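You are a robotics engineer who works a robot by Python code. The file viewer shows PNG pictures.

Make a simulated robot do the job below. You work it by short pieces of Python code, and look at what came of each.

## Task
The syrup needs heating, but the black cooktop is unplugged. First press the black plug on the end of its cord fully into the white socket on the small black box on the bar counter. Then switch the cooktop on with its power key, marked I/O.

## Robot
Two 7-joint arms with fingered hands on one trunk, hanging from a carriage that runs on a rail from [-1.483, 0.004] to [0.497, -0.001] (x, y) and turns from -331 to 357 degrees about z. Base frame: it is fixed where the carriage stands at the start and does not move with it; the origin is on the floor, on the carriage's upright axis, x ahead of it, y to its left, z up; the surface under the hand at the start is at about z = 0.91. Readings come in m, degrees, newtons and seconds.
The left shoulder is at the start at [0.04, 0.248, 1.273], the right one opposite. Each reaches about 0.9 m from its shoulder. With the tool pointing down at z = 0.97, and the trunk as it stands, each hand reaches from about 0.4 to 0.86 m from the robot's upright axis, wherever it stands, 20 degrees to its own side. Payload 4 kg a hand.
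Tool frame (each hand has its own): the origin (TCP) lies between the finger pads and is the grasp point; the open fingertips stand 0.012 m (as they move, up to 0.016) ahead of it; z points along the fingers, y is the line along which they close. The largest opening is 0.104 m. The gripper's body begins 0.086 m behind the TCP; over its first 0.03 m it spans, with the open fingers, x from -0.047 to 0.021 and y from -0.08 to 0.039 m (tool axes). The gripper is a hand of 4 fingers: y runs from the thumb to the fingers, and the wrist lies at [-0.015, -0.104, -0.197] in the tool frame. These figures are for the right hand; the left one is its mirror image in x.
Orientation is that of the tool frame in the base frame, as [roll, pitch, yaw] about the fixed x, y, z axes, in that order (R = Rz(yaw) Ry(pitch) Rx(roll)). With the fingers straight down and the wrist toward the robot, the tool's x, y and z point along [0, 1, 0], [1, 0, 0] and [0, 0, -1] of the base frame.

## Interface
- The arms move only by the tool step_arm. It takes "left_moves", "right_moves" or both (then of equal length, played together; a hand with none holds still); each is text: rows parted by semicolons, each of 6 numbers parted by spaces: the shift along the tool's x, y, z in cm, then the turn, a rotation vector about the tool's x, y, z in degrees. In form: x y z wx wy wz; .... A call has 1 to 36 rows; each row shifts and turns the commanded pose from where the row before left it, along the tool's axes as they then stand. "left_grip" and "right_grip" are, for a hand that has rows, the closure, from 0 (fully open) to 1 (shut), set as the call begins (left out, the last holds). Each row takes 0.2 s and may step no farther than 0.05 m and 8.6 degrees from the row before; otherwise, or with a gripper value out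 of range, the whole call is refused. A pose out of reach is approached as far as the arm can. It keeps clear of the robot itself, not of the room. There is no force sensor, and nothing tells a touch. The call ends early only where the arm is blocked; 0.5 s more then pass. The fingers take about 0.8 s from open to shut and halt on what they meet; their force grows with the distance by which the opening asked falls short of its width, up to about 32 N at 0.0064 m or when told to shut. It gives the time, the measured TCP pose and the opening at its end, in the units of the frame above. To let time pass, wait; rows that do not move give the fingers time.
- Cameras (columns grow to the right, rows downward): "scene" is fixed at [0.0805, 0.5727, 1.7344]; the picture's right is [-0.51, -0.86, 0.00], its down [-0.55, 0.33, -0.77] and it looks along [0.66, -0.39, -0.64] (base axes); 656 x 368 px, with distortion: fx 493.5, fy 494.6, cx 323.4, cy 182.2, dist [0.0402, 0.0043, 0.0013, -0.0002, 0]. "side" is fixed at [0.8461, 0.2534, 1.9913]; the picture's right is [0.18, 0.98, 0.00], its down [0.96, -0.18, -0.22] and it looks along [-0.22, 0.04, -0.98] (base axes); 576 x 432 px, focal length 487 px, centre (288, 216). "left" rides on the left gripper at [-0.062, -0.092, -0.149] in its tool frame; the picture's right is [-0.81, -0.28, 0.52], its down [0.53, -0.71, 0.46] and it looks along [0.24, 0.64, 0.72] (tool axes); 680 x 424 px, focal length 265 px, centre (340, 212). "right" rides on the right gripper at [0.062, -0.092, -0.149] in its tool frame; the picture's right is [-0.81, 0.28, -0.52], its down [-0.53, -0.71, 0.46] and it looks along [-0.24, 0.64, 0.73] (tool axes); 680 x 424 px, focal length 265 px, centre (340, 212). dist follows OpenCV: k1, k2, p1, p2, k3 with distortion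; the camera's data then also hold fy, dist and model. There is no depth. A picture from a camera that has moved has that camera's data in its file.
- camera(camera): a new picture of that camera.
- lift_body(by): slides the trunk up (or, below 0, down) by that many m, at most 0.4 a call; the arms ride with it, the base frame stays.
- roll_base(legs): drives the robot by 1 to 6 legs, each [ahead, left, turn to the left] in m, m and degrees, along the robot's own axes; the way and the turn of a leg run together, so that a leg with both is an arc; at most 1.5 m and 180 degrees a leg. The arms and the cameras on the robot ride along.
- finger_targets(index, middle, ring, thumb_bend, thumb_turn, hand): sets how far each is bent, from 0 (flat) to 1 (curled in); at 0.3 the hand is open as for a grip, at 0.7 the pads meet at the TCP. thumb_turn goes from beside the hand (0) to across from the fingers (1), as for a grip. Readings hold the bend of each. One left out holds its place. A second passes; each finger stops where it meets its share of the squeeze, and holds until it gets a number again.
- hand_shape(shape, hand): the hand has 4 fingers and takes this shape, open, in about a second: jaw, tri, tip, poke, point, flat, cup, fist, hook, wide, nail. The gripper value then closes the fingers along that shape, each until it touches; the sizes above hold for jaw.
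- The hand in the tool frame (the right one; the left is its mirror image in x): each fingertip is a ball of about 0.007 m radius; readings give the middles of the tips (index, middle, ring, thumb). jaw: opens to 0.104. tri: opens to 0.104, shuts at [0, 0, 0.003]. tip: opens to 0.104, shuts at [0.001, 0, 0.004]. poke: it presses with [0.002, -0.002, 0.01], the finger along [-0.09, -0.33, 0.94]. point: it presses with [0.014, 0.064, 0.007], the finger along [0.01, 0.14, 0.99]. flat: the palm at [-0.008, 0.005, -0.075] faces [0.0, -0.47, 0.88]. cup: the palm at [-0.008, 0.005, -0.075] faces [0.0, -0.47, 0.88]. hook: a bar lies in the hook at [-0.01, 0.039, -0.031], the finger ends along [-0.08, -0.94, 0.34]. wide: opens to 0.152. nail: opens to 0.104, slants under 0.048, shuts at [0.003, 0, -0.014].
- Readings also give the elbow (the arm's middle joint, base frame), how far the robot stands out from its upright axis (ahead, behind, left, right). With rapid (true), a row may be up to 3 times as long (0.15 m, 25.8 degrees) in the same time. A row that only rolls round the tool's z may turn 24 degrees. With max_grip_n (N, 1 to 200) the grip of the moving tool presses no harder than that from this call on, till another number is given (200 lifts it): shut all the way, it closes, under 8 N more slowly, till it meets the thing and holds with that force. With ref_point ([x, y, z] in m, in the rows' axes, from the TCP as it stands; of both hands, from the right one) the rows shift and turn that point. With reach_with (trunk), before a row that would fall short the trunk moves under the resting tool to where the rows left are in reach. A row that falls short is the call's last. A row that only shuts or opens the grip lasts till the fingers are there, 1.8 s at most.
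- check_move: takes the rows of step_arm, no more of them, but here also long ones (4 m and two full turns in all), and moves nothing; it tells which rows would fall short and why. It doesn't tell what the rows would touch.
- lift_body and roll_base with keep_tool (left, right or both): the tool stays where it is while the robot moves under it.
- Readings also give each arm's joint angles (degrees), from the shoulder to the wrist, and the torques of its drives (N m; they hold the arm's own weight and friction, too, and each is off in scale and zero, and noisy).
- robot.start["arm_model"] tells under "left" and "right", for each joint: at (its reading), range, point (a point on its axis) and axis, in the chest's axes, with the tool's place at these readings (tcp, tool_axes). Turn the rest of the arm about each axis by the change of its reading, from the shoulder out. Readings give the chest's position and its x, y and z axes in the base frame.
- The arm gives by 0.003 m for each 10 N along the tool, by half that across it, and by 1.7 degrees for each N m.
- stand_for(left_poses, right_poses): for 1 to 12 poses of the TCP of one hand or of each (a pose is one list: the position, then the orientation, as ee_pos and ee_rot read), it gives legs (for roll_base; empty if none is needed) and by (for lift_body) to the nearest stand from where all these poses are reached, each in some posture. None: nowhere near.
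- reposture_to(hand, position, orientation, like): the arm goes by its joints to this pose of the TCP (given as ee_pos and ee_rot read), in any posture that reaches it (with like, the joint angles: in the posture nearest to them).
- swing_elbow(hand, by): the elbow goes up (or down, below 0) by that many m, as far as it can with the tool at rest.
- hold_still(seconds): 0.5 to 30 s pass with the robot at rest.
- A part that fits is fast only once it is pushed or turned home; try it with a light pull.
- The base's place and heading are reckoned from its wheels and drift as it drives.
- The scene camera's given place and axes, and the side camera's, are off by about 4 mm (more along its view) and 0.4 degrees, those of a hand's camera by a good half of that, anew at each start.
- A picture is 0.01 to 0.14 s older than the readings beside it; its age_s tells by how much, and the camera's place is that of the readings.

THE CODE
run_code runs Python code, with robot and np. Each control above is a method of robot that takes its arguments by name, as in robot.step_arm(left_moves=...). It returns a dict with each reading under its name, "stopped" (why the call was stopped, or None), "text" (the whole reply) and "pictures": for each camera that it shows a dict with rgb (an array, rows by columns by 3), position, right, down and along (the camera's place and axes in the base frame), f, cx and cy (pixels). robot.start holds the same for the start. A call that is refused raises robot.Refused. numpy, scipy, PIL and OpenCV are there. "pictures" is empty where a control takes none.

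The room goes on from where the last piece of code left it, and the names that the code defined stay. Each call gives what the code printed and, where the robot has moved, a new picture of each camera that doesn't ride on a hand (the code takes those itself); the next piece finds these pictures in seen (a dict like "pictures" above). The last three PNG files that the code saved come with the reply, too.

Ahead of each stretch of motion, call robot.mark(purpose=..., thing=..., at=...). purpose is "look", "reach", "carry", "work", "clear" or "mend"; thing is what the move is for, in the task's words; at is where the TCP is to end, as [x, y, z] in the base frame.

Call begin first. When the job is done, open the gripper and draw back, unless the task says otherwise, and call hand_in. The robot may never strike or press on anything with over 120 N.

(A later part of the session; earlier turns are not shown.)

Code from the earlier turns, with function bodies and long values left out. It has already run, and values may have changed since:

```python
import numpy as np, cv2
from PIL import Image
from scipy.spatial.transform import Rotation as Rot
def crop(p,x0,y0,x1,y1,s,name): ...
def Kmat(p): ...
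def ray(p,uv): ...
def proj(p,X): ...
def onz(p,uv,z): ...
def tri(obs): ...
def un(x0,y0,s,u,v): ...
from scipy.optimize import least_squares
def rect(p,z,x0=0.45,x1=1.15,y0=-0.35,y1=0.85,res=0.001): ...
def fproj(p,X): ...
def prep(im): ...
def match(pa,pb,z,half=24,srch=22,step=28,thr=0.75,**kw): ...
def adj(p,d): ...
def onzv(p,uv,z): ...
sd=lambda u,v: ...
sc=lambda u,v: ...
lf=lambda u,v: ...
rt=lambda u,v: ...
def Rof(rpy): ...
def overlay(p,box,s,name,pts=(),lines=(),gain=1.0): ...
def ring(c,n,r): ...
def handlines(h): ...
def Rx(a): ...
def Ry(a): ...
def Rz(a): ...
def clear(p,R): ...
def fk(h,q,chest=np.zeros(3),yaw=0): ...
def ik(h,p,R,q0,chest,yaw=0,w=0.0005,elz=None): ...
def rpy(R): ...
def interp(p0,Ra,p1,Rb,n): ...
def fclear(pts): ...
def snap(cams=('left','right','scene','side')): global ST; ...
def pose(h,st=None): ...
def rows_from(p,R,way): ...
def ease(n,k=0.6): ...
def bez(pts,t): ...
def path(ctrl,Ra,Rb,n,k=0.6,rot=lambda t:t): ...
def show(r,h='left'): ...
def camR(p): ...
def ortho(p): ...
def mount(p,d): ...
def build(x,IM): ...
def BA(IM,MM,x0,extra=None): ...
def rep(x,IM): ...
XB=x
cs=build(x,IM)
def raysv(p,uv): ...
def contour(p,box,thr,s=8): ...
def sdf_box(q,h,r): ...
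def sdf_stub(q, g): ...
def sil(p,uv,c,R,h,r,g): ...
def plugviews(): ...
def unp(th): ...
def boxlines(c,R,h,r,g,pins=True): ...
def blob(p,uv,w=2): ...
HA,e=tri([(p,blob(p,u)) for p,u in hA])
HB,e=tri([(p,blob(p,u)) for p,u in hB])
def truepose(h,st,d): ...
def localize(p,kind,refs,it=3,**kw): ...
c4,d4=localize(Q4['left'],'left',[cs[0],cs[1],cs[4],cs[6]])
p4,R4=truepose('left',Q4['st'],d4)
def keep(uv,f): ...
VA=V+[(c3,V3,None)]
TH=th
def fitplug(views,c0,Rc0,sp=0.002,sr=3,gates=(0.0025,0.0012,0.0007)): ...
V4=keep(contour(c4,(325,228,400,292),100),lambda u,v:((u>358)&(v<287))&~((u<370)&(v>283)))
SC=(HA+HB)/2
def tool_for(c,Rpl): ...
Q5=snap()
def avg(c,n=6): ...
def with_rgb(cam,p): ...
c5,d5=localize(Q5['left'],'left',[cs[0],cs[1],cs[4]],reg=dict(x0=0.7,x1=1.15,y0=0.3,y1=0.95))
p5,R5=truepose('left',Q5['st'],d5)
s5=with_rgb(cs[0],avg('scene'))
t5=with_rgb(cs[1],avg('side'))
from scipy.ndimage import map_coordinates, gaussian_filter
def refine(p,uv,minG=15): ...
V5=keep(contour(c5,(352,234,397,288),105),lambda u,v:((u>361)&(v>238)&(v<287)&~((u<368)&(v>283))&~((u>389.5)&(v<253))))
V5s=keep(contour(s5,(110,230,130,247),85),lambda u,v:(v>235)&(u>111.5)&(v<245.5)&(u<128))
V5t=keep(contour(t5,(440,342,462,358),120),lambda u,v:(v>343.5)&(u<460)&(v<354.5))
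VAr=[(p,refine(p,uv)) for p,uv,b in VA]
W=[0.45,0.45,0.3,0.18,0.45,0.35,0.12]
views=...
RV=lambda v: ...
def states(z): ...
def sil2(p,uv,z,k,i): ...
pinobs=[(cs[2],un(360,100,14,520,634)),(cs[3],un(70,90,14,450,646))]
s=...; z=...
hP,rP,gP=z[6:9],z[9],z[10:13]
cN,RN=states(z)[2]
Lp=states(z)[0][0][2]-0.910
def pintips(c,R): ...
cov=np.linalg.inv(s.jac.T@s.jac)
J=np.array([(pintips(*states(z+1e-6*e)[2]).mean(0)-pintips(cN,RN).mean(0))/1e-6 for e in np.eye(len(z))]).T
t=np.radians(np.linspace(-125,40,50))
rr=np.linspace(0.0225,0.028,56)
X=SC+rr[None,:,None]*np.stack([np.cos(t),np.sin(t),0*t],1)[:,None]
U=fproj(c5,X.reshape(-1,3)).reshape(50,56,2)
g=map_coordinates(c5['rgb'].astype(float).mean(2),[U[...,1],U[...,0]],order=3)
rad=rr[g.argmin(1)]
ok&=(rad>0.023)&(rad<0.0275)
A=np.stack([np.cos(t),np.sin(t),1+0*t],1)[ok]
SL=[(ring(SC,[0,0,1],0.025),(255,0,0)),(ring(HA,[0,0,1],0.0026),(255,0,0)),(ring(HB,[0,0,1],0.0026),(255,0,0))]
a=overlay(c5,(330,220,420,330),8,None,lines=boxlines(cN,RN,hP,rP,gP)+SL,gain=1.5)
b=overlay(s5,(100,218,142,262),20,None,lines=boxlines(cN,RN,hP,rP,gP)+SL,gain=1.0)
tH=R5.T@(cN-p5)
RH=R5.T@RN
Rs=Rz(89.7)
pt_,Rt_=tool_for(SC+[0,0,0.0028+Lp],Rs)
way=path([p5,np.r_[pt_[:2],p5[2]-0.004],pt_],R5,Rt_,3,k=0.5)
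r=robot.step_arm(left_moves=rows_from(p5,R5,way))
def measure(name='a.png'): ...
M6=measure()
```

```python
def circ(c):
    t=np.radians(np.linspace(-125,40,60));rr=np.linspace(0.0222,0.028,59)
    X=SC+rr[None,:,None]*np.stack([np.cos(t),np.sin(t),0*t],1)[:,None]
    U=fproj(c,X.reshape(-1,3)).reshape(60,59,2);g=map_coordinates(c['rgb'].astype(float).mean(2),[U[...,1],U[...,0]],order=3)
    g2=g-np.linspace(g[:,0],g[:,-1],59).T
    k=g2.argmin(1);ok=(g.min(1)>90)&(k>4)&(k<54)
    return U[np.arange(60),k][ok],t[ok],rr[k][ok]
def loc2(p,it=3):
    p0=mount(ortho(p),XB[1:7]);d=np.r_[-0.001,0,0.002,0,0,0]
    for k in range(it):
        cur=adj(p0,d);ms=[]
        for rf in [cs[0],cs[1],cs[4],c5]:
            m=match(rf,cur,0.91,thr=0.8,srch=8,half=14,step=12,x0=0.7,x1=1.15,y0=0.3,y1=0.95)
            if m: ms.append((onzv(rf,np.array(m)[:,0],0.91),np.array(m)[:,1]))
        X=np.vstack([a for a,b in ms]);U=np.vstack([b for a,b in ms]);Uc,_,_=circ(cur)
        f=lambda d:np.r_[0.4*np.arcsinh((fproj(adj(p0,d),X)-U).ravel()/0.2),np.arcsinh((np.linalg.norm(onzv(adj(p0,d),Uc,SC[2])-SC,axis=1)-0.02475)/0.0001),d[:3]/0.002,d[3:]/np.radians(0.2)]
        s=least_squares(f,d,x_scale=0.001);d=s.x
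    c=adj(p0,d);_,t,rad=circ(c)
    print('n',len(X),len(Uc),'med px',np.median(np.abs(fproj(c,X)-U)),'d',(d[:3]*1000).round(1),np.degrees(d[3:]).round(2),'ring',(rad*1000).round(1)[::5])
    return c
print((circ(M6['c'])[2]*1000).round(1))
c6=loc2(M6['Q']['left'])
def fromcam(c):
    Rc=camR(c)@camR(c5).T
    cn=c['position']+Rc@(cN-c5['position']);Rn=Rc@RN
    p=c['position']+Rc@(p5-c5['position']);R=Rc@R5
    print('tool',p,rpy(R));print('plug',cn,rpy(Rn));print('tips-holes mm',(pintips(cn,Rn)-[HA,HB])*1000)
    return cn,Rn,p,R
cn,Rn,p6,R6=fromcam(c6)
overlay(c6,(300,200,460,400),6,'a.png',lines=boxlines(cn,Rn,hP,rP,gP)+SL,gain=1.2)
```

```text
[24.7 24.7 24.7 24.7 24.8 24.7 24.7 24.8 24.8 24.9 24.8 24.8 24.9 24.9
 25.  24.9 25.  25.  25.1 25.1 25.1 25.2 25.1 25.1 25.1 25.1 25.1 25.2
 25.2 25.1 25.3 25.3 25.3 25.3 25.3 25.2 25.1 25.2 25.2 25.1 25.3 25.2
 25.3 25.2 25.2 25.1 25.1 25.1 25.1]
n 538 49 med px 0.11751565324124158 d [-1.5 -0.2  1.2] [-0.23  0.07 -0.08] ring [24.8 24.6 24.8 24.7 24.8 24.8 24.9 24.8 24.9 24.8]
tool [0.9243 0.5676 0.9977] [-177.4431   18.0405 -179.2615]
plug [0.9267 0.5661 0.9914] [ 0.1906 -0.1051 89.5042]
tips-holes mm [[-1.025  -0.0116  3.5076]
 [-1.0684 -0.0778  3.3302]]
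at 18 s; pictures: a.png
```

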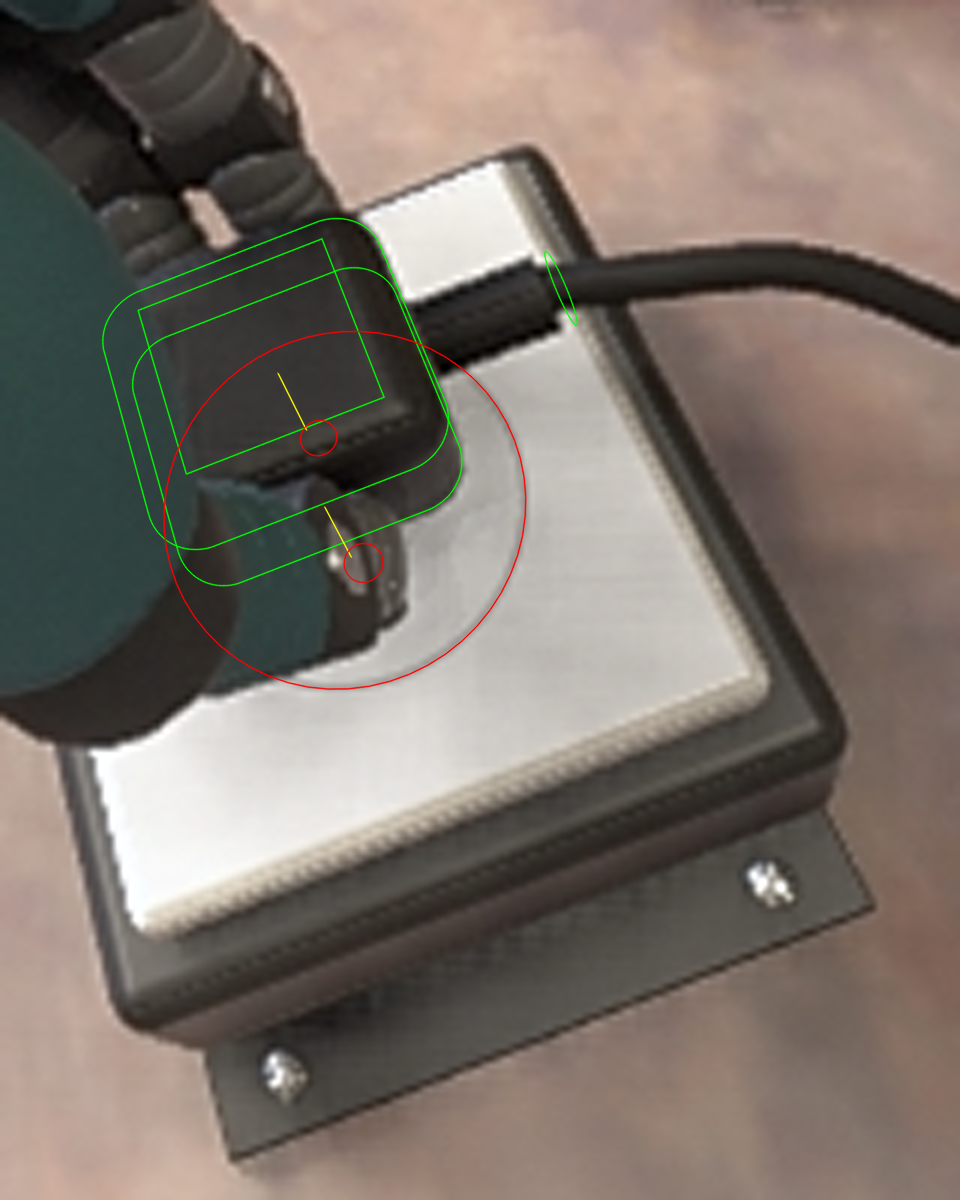

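```python
robot.mark(purpose="work",thing="black plug",at=[0.9255,0.5676,0.975])
way=[(p6+[0.0011,0,-0.001],R6),(p6+[0.0011,0,-0.003],R6),(p6+[0.0011,0,-0.006],R6),(p6+[0.0011,0,-0.0095],R6)]
r=robot.step_arm(left_moves=rows_from(p6,R6,way));show(r);ST=r
def measure():
    Q=snap();c=loc2(Q['left']);cn,Rn,p,R=fromcam(c)
    s=with_rgb(cs[0],avg('scene',4))
    a=overlay(c,(330,220,420,330),8,None,lines=boxlines(cn,Rn,hP,rP,gP)+SL,gain=1.5)
    b=overlay(s,(100,218,142,262),20,None,lines=boxlines(cn,Rn,hP,rP,gP)+SL)
    Image.fromarray(np.hstack([a,b])).save('a.png')
    a=overlay(c,(330,220,420,330),8,None,gain=1.5)
    b=overlay(s,(100,218,142,262),20,None)
    Image.fromarray(np.hstack([a,b])).save('raw.png')
    return dict(Q=Q,c=c,s=s,cn=cn,Rn=Rn,p=p,R=R)
M7=measure()
```

```text
stopped None t 19.4
  ee_pos [0.9281, 0.5678, 0.9855]
  ee_rot [-177.7, 17.9, -179.4]
  opening 0.0245
  bend [0.6, 0.6, 1.0, 0.58, 1.0]
  fingertips [[-0.0089, 0.0213, 0.0035], [0.0093, 0.021, 0.0029], [0.0247, -0.0035, -0.0664], [-0.0006, -0.0223, 0.003]]
  joint angles [32.0, 29.8, -10.6, 55.7, -3.8, -68.5, 95.4]
  joint torques [15.95, 7.36, 2.71, 6.95, -0.43, 0.74, 0.15]
  elbow [0.5099, 0.4047, 1.2162]
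  chest [0.2929, -0.0002, 1.4422]
n 506 37 med px 0.11936290839241792 d [-1.1  1.2  2. ] [-0.16  0.01  0.01] ring [24.8 24.7 24.6 24.8 24.7 24.8 24.7 24.7]
tool [0.926  0.5679 0.9885] [-177.4713   18.0126 -179.2713]
plug [0.9283 0.5664 0.9822] [ 0.219  -0.1313 89.5032]
tips-holes mm [[ 0.6434  0.3164 -5.6699]
 [ 0.5996  0.2502 -5.856 ]]
at 19 s; pictures: scene, side, a.png, raw.png
```

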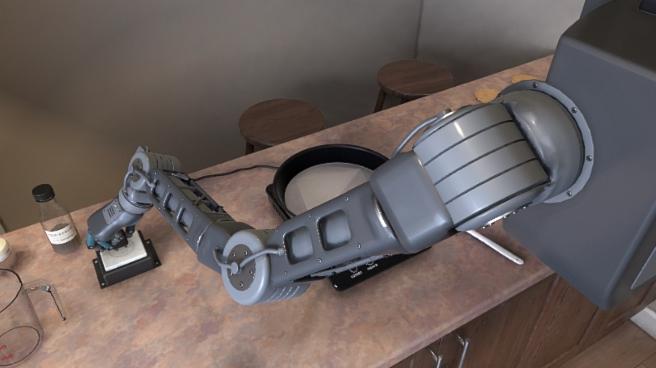

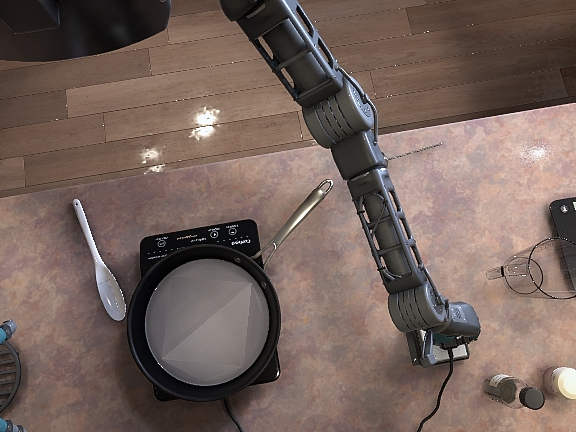

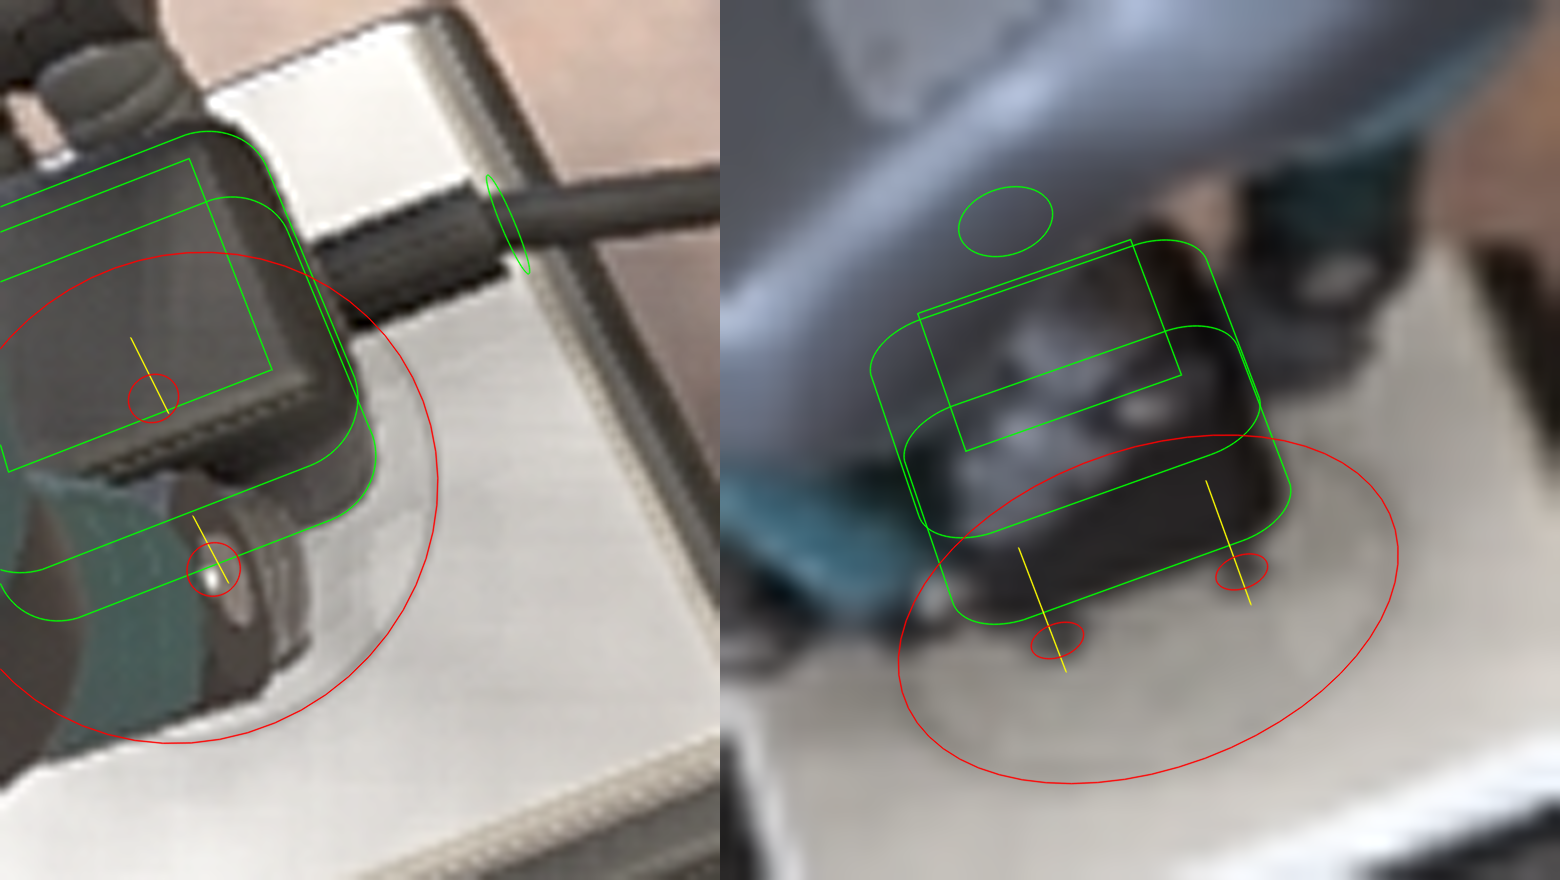

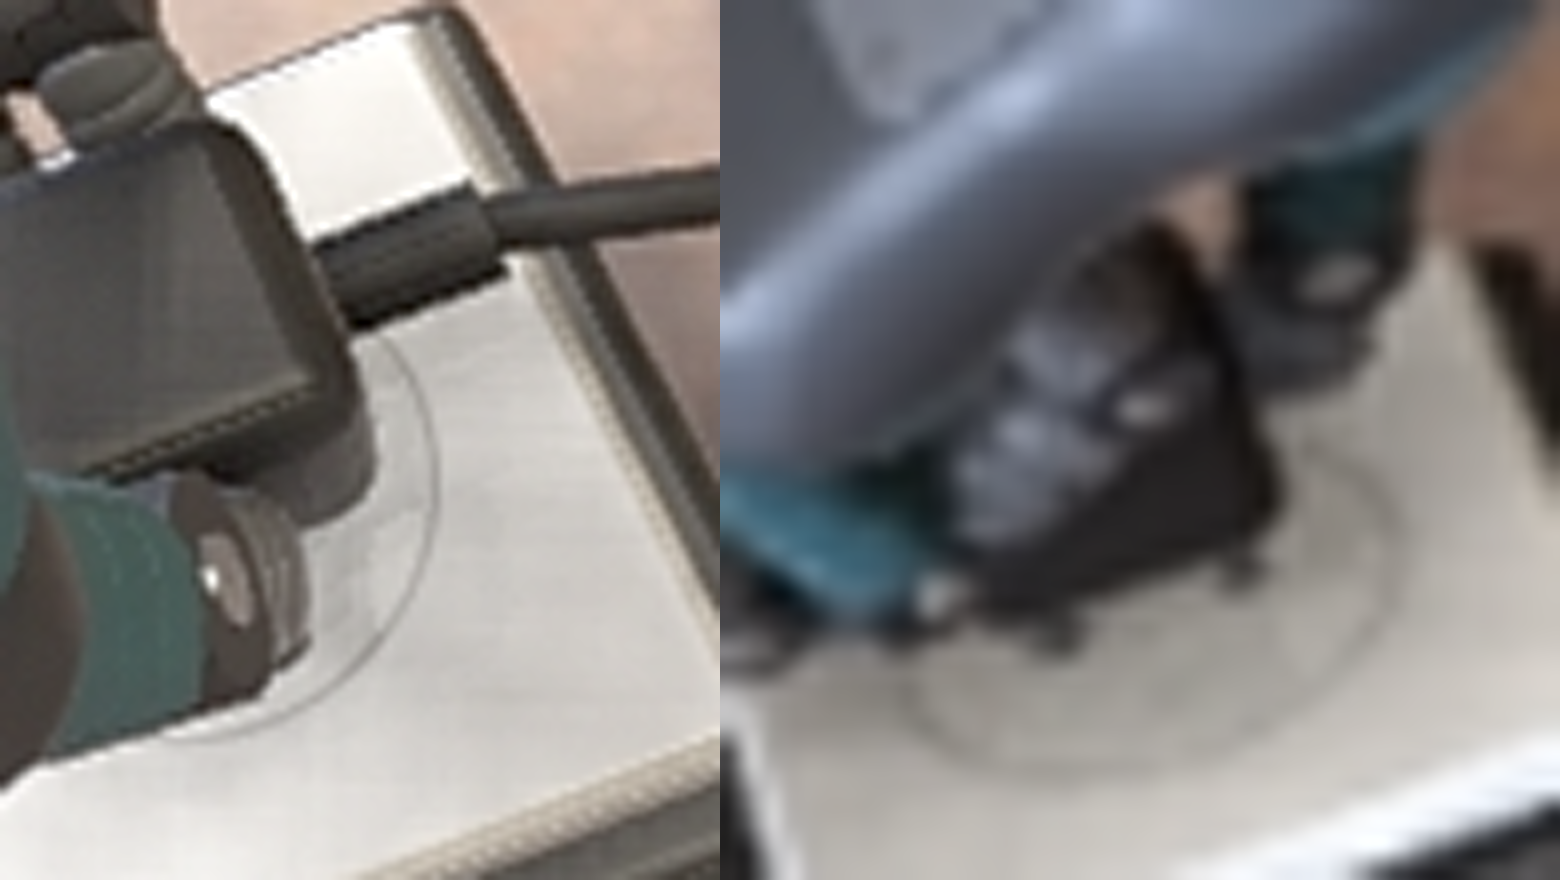

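```python
p7,R7=M7['p'],M7['R']
robot.mark(purpose="work",thing="black plug",at=[0.926,0.568,0.973])
way=[(p7+[-0.0003,0.0002,-dz],R7) for dz in (0.003,0.007,0.011,0.0145,0.018)]
r=robot.step_arm(left_moves=rows_from(p7,R7,way));show(r);ST=r
M8=measure()
```

```text
stopped None t 20.6
  ee_pos [0.9288, 0.5686, 0.9768]
  ee_rot [-177.6, 18.4, -179.4]
  opening 0.0252
  bend [0.6, 0.61, 1.0, 0.57, 1.0]
  fingertips [[-0.0082, 0.0204, 0.0031], [0.0094, 0.0202, 0.0025], [0.0247, -0.0035, -0.0664], [0.0003, -0.0222, 0.002]]
  joint angles [32.1, 29.4, -10.6, 54.0, -4.3, -66.6, 96.1]
  joint torques [8.7, 4.82, 1.21, 1.81, 0.49, 0.78, 0.05]
  elbow [0.5095, 0.399, 1.2186]
  chest [0.2926, -0.0006, 1.4407]
n 492 29 med px 0.11908056893342689 d [-0.9  0.5  1. ] [-0.19  0.09 -0.07] ring [24.8 24.7 24.7 24.7 24.8 24.7]
tool [0.9266 0.5688 0.9797] [-177.485    18.4187 -179.3023]
plug [0.929  0.5673 0.9734] [-0.1868 -0.153  89.4774]
tips-holes mm [[  1.5409   1.2309 -14.4562]
 [  1.4886   1.1648 -14.6495]]
at 21 s; pictures: scene, side, a.png, raw.png
```

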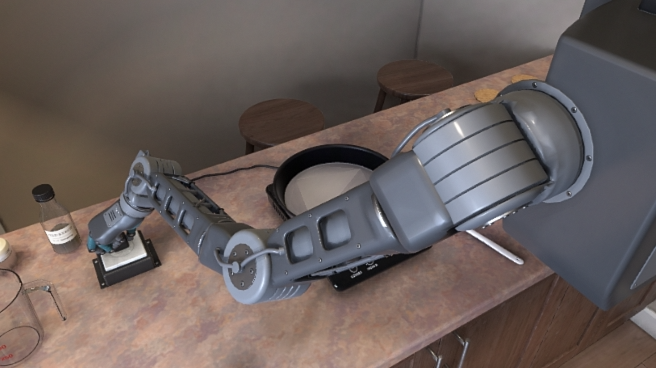

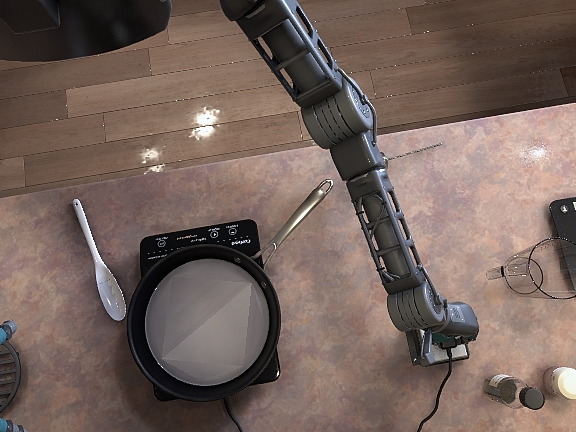

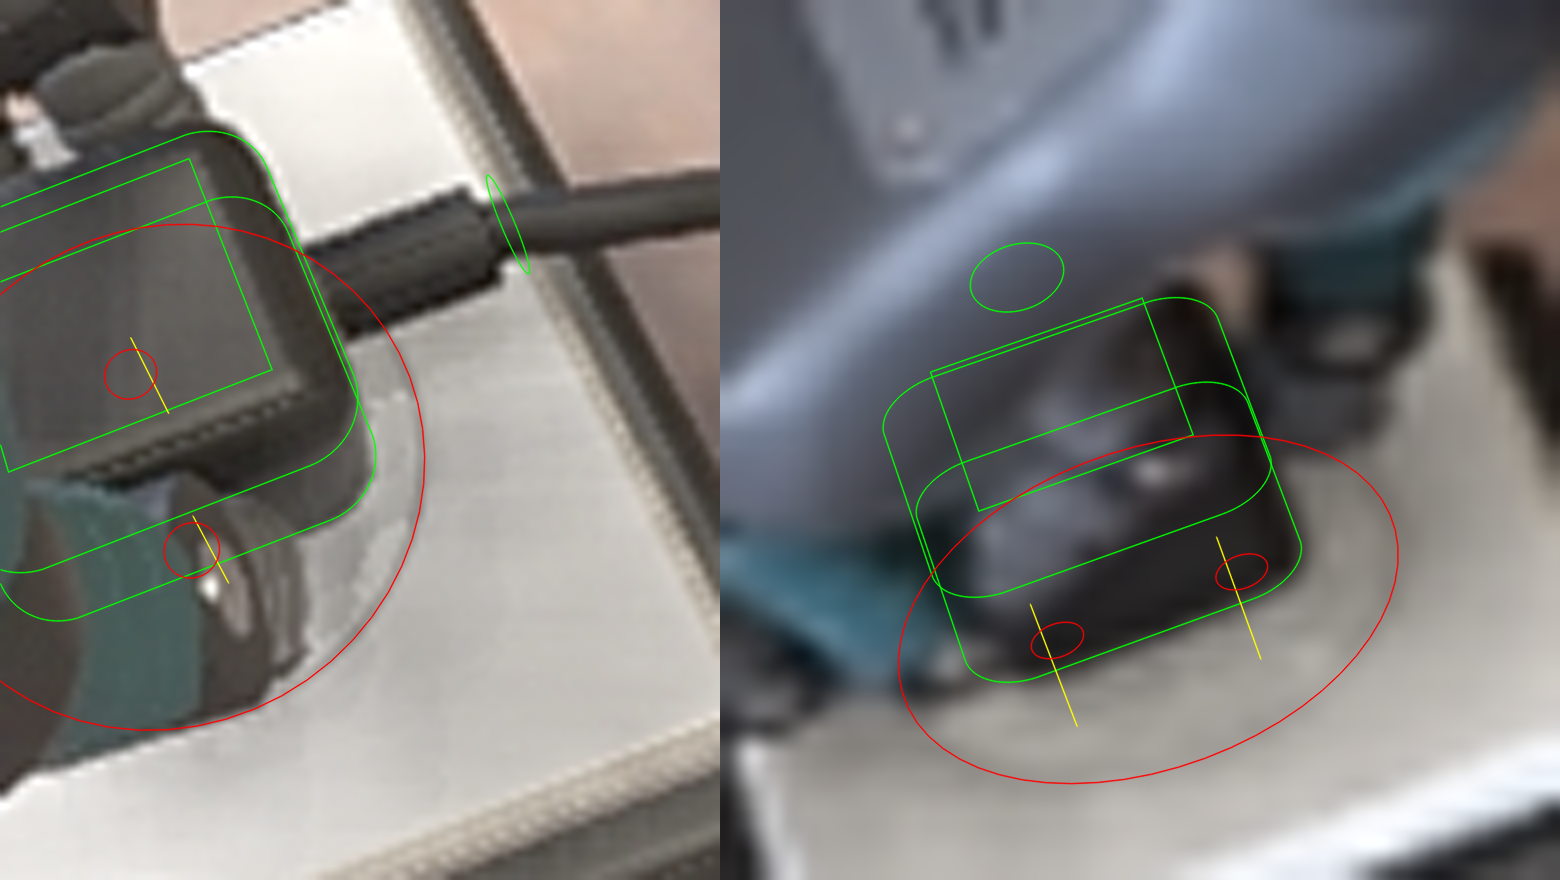

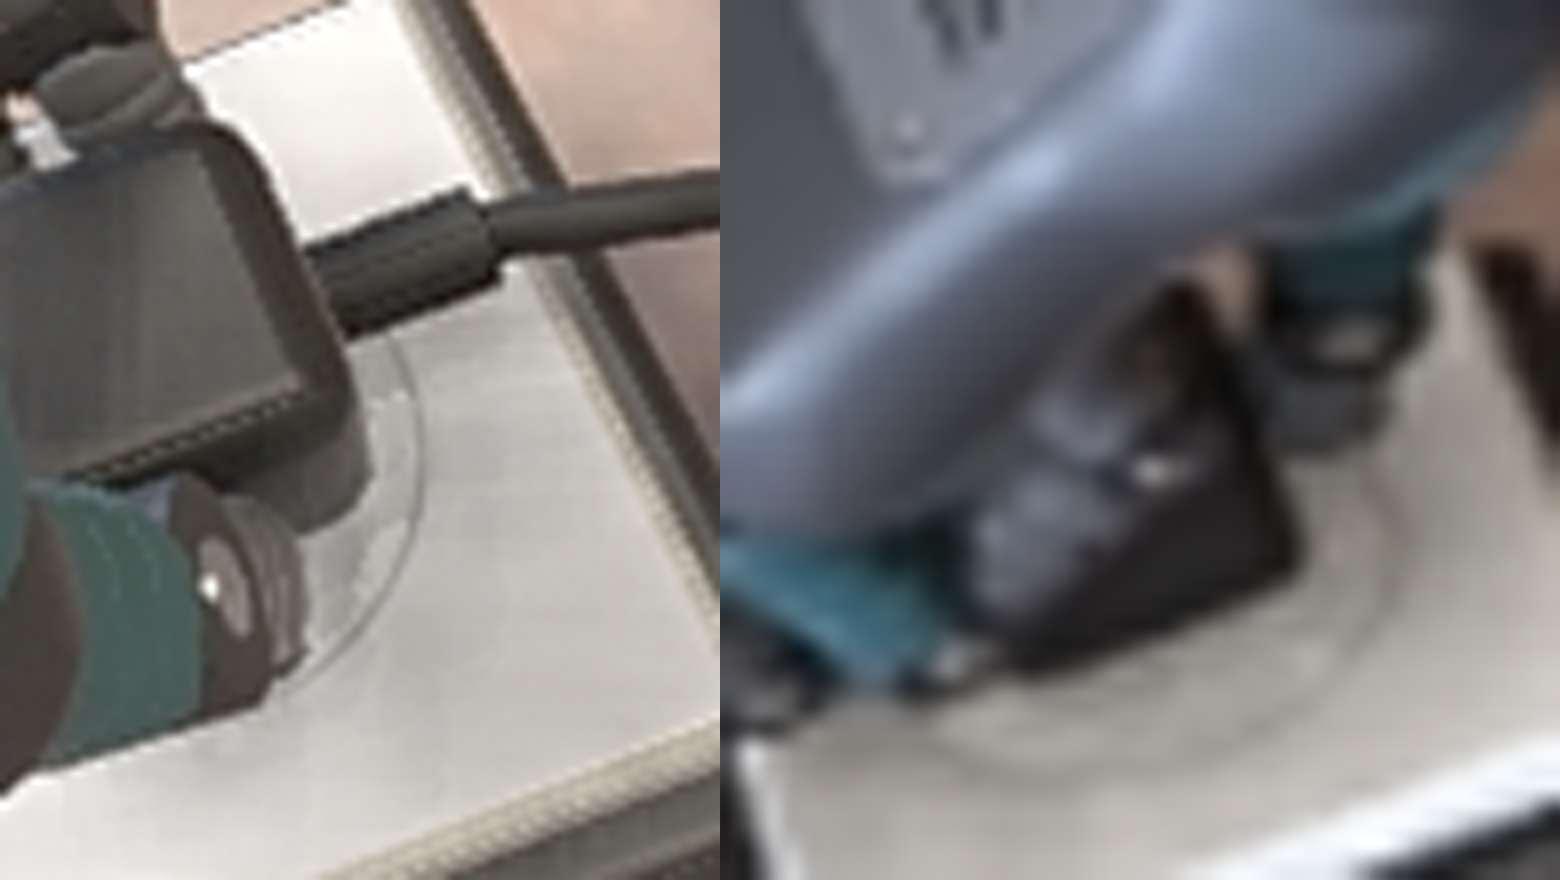

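```python
def force(st,ref,h='left'):
    _,_,pts,axs=fk(h,st[h+'_joint angles'],np.array(st['chest position']))
    J=np.cross(axs,np.array(st[h+'_ee_pos'])-pts)
    return np.linalg.lstsq(J,np.array(st[h+'_joint torques'])-ref[h+'_joint torques'],rcond=None)[0]
print('force',force(M8['Q']['st'],M6['Q']['st']))
p8,R8=M8['p'],M8['R']
way=[(p8+np.array([-0.001,-0.0008,-0.012])*k/4,R8) for k in (1,2,3,4)]
r=robot.step_arm(left_moves=rows_from(p8,R8,way));show(r);ST=r
M9=measure();print('force',force(M9['Q']['st'],M6['Q']['st']))
```

```text
force [  7.8415   3.4871 -17.995 ]
stopped None t 21.7
  ee_pos [0.9286, 0.5709, 0.9694]
  ee_rot [-177.9, 18.7, -179.5]
  opening 0.0261
  bend [0.62, 0.62, 1.0, 0.58, 1.0]
  fingertips [[-0.0078, 0.0195, 0.0036], [0.0099, 0.0189, 0.0014], [0.0247, -0.0035, -0.0664], [0.0002, -0.0238, 0.0023]]
  joint angles [32.0, 29.0, -10.7, 52.8, -4.8, -65.3, 96.7]
  joint torques [4.51, 2.42, 0.14, -0.88, 0.97, 0.39, -0.05]
  elbow [0.5111, 0.4002, 1.2117]
  chest [0.2929, -0.0003, 1.4405]
n 480 13 med px 0.11816648939326058 d [-0.8 -0.3  0.6] [-0.16  0.09 -0.05] ring [24.8 24.7 24.8]
tool [0.9266 0.5698 0.9725] [-177.5766   18.6872 -179.3008]
plug [0.9291 0.5682 0.9663] [-0.4533 -0.2454 89.509 ]
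tips-holes mm [[  1.7578   2.2115 -21.5951]
 [  1.7159   2.1454 -21.819 ]]
force [  9.0114   3.6245 -26.0947]
at 22 s; pictures: scene, side, a.png, raw.png
```

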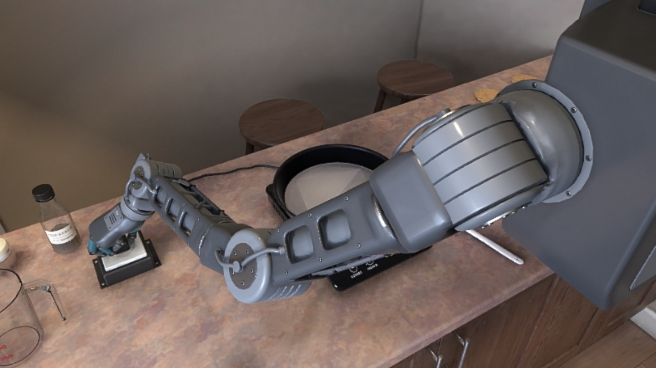

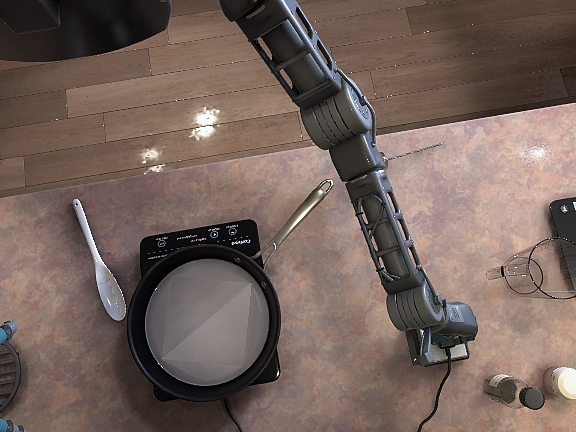

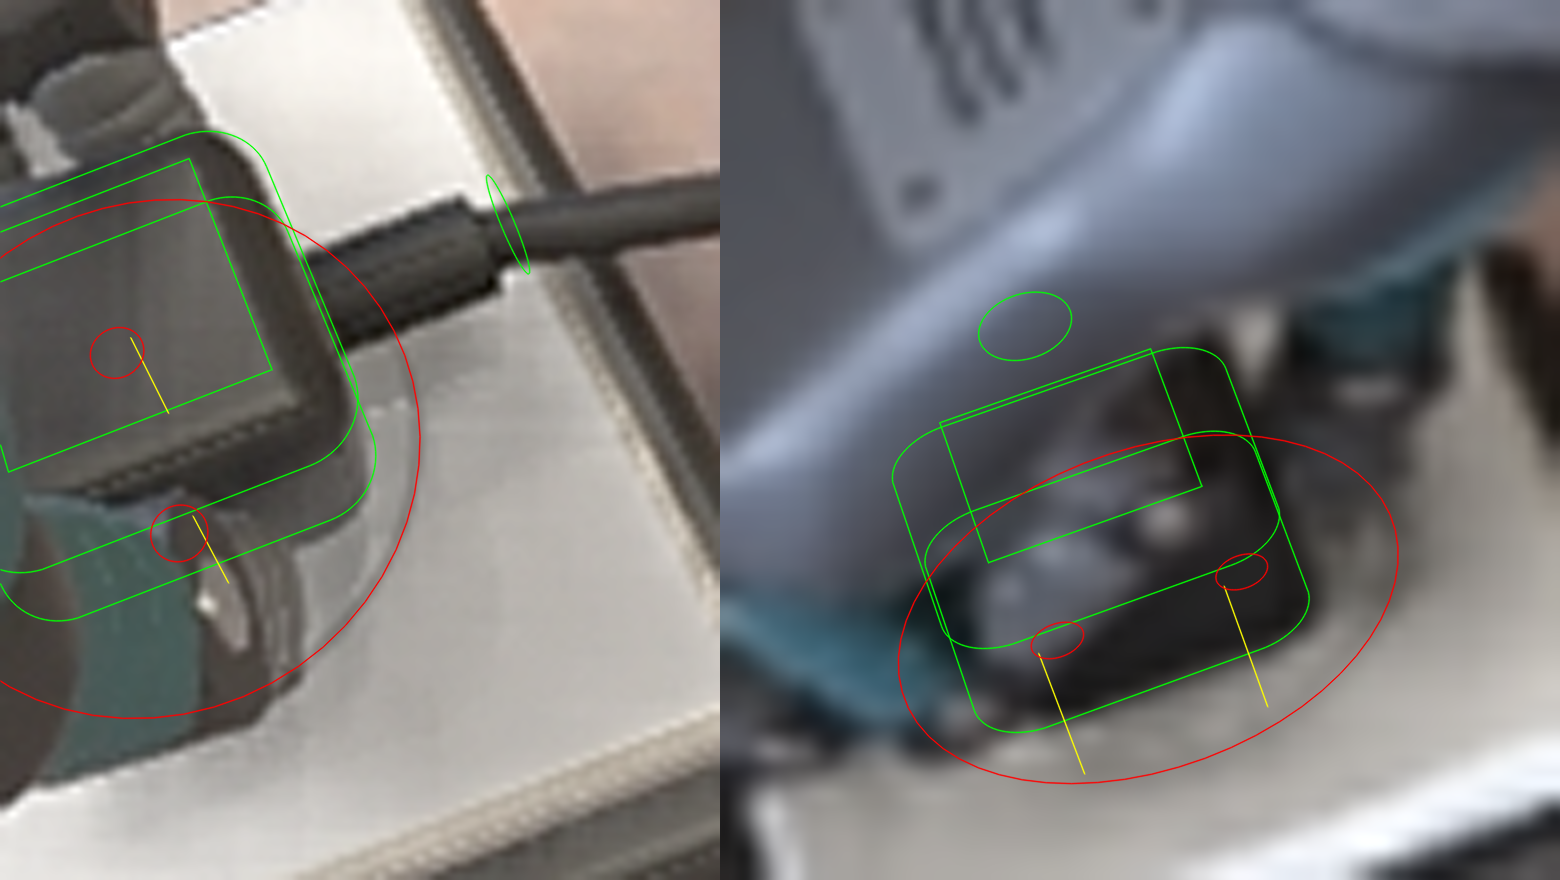

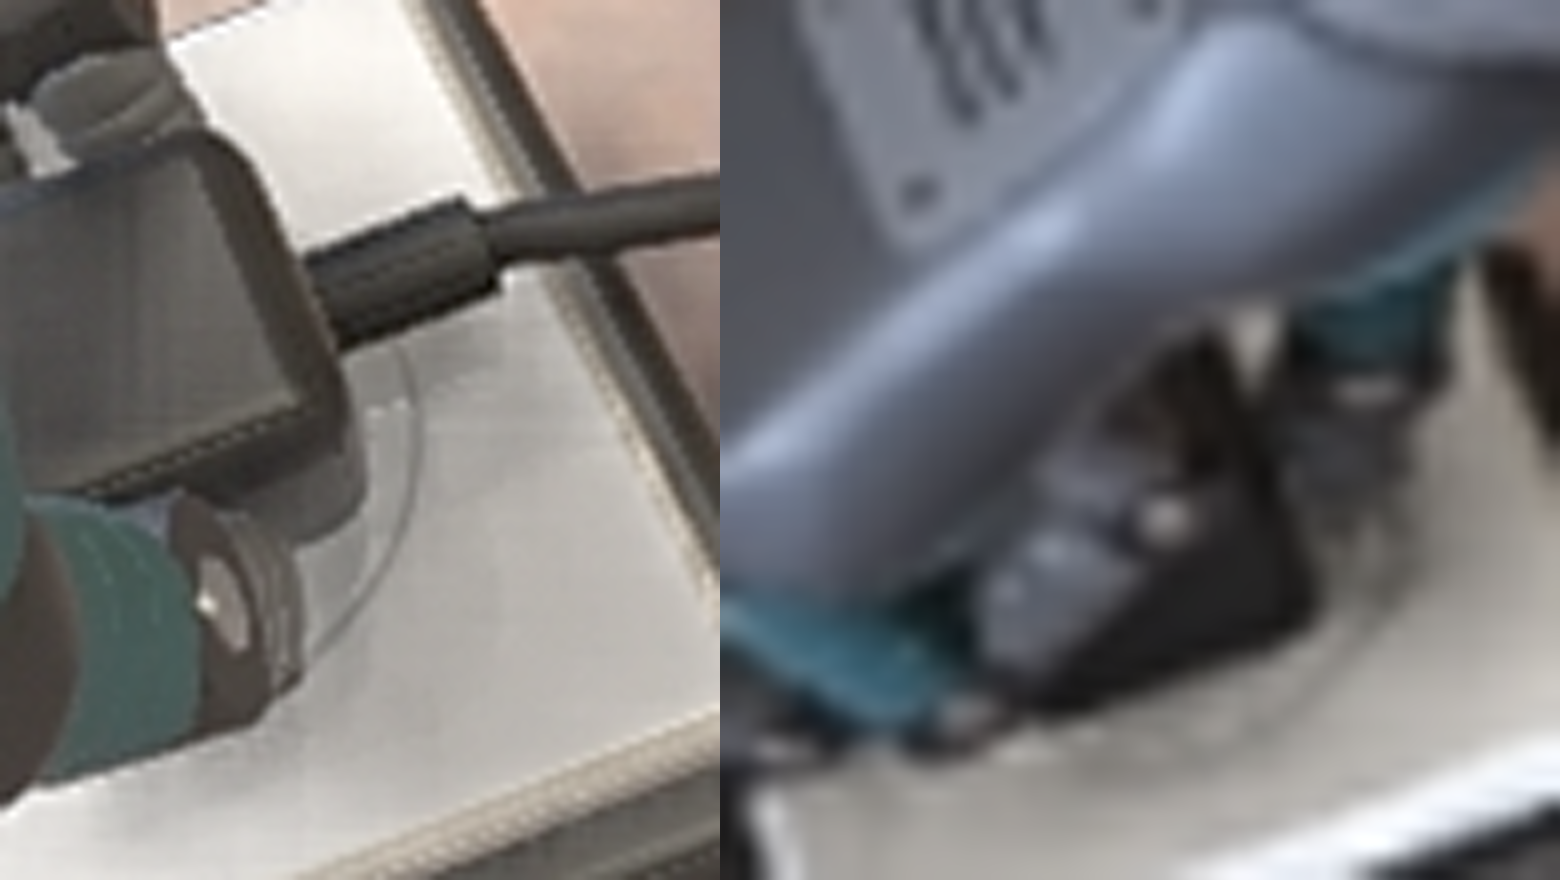

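```python
def depthfit(M,c0,lab):
    c=M['c'];s=M['s'];t=with_rgb(cs[1],M['Q']['side'])
    Va=refine(c,keep(contour(c,(352,234,397,290),100),lambda u,v:((u>359)&(v>238)&(v<288)&~((u<368)&(v>284))&~((u>388.5)&(v<254)))))
    u=fproj(s,c0+[-0.0177,0,-0.0126])[0]
    Vb=refine(s,keep(contour(s,(112,236,134,258),70),lambda a,b:(a>u[0]-4.5)&(a<u[0]+8.5)&(b>u[1]-6)&(b<u[1]+3)))
    u=fproj(t,c0+[0.0177,0,0])[0]
    Vc=refine(t,keep(contour(t,(436,340,462,358),110),lambda a,b:(a>u[0]-9)&(a<u[0]+7)&(b>u[1]-2)&(b<u[1]+7)))
    print(lab);(cc,RR),VV=fitplug([(c,Va,0.12),(s,Vb,0.35),(t,Vc,0.45)],c0,Rs,sp=0.003,sr=0.8)
    print('  centre',cc,rpy(RR),'gap mm',(cc[2]-hP[2]-SC[2])*1000)
    return cc,RR,VV
depthfit(M7,np.r_[SC[:2],0.982],'M7')
depthfit(M8,np.r_[SC[:2],0.974],'M8')
cc,RR,VV=depthfit(M9,np.r_[SC[:2],0.9686],'M9')
a=overlay(M9['c'],(330,220,420,330),8,None,lines=boxlines(cc,RR,hP,rP,gP)+SL,gain=1.5)
b=overlay(M9['s'],(100,218,142,262),20,None,lines=boxlines(cc,RR,hP,rP,gP)+SL)
Image.fromarray(np.hstack([a,b])).save('a.png')
Image.fromarray(M9['Q']['right']['rgb']).save('b.png')
```

```text
M7
d [1.05 0.09 1.26] [ 0.12  1.11 -0.01] sig [0.05 0.15 0.28] [0.76 0.44 0.28] [127, 16, 35] 0.24000502502756485
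  centre [0.9286 0.5663 0.9833] [ 1.1076 -0.1148 89.6861] gap mm 14.608724650480799
M8
d [1.12 0.42 1.4 ] [-0.07  1.01 -0.37] sig [0.06 0.15 0.28] [0.75 0.43 0.26] [129, 18, 30] 0.2616051449318946
  centre [0.9287 0.5666 0.9754] [ 1.0135  0.0742 89.3283] gap mm 6.743830132822759
M9
d [0.45 0.14 0.44] [ 0.23  0.28 -0.32] sig [0.05 0.14 0.26] [0.75 0.55 0.35] [123, 20, 20] 0.2731677149515241
  centre [0.928  0.5663 0.969 ] [ 0.2845 -0.2242 89.3826] gap mm 0.3842719127027383
at 22 s; pictures: a.png, b.png
```

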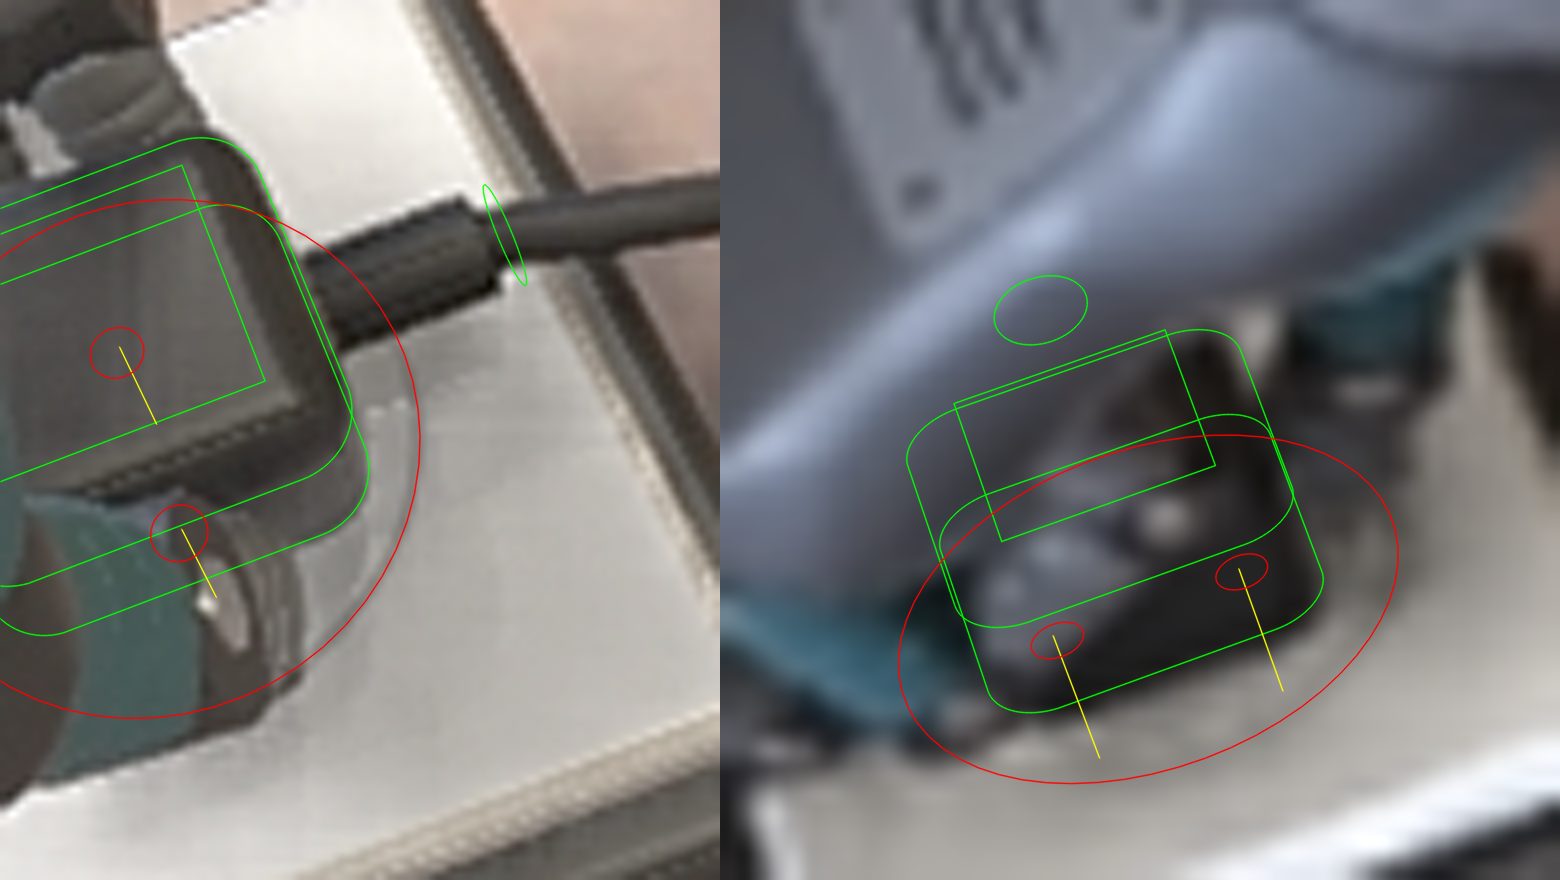

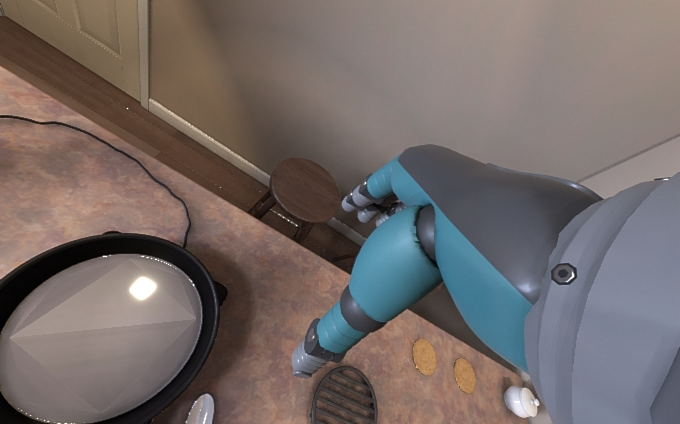

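```python
p9,R9=M9['p'],M9['R']
way=[(p9+np.array([-0.0005,-0.0005,-0.0045])*k/2,R9) for k in (1,2)]
r=robot.step_arm(left_moves=rows_from(p9,R9,way));show(r);ST=r
M10=measure();print('force',force(M10['Q']['st'],M6['Q']['st']))
cc,RR,VV=depthfit(M10,np.r_[SC[:2],0.9686],'M10')
```

```text
stopped None t 22.4
  ee_pos [0.9293, 0.57, 0.969]
  ee_rot [-177.9, 18.8, -179.4]
  opening 0.0264
  bend [0.62, 0.63, 1.0, 0.58, 1.0]
  fingertips [[-0.0081, 0.017, 0.003], [0.0085, 0.0178, 0.0023], [0.0247, -0.0035, -0.0664], [-0.0001, -0.0239, 0.0017]]
  joint angles [32.1, 28.9, -10.7, 52.6, -5.0, -65.0, 96.8]
  joint torques [1.21, -0.18, -0.86, -2.65, 1.7, 0.66, -0.1]
  elbow [0.512, 0.4002, 1.2141]
  chest [0.2923, 0.0001, 1.4406]
n 481 21 med px 0.11675307624096831 d [-1.6  0.4  1.4] [-0.07  0.01 -0.02] ring [24.9 24.8 24.8 24.7 24.6]
tool [0.9269 0.5703 0.972 ] [-177.7157   18.7802 -179.3214]
plug [0.9294 0.5688 0.9657] [-0.5437 -0.379  89.5335]
tips-holes mm [[  2.1012   2.8133 -22.1441]
 [  2.0675   2.7474 -22.4124]]
force [ 12.3789   3.6555 -33.9181]
M10
d [0.49 0.16 0.37] [ 0.13 -0.19 -0.47] sig [0.05 0.15 0.27] [0.76 0.44 0.28] [129, 19, 18] 0.2452423635116498
  centre [0.9281 0.5664 0.969 ] [-0.1881 -0.1364 89.2324] gap mm 0.32077846823097556
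at 22 s; pictures: scene, side, a.png, raw.png
```

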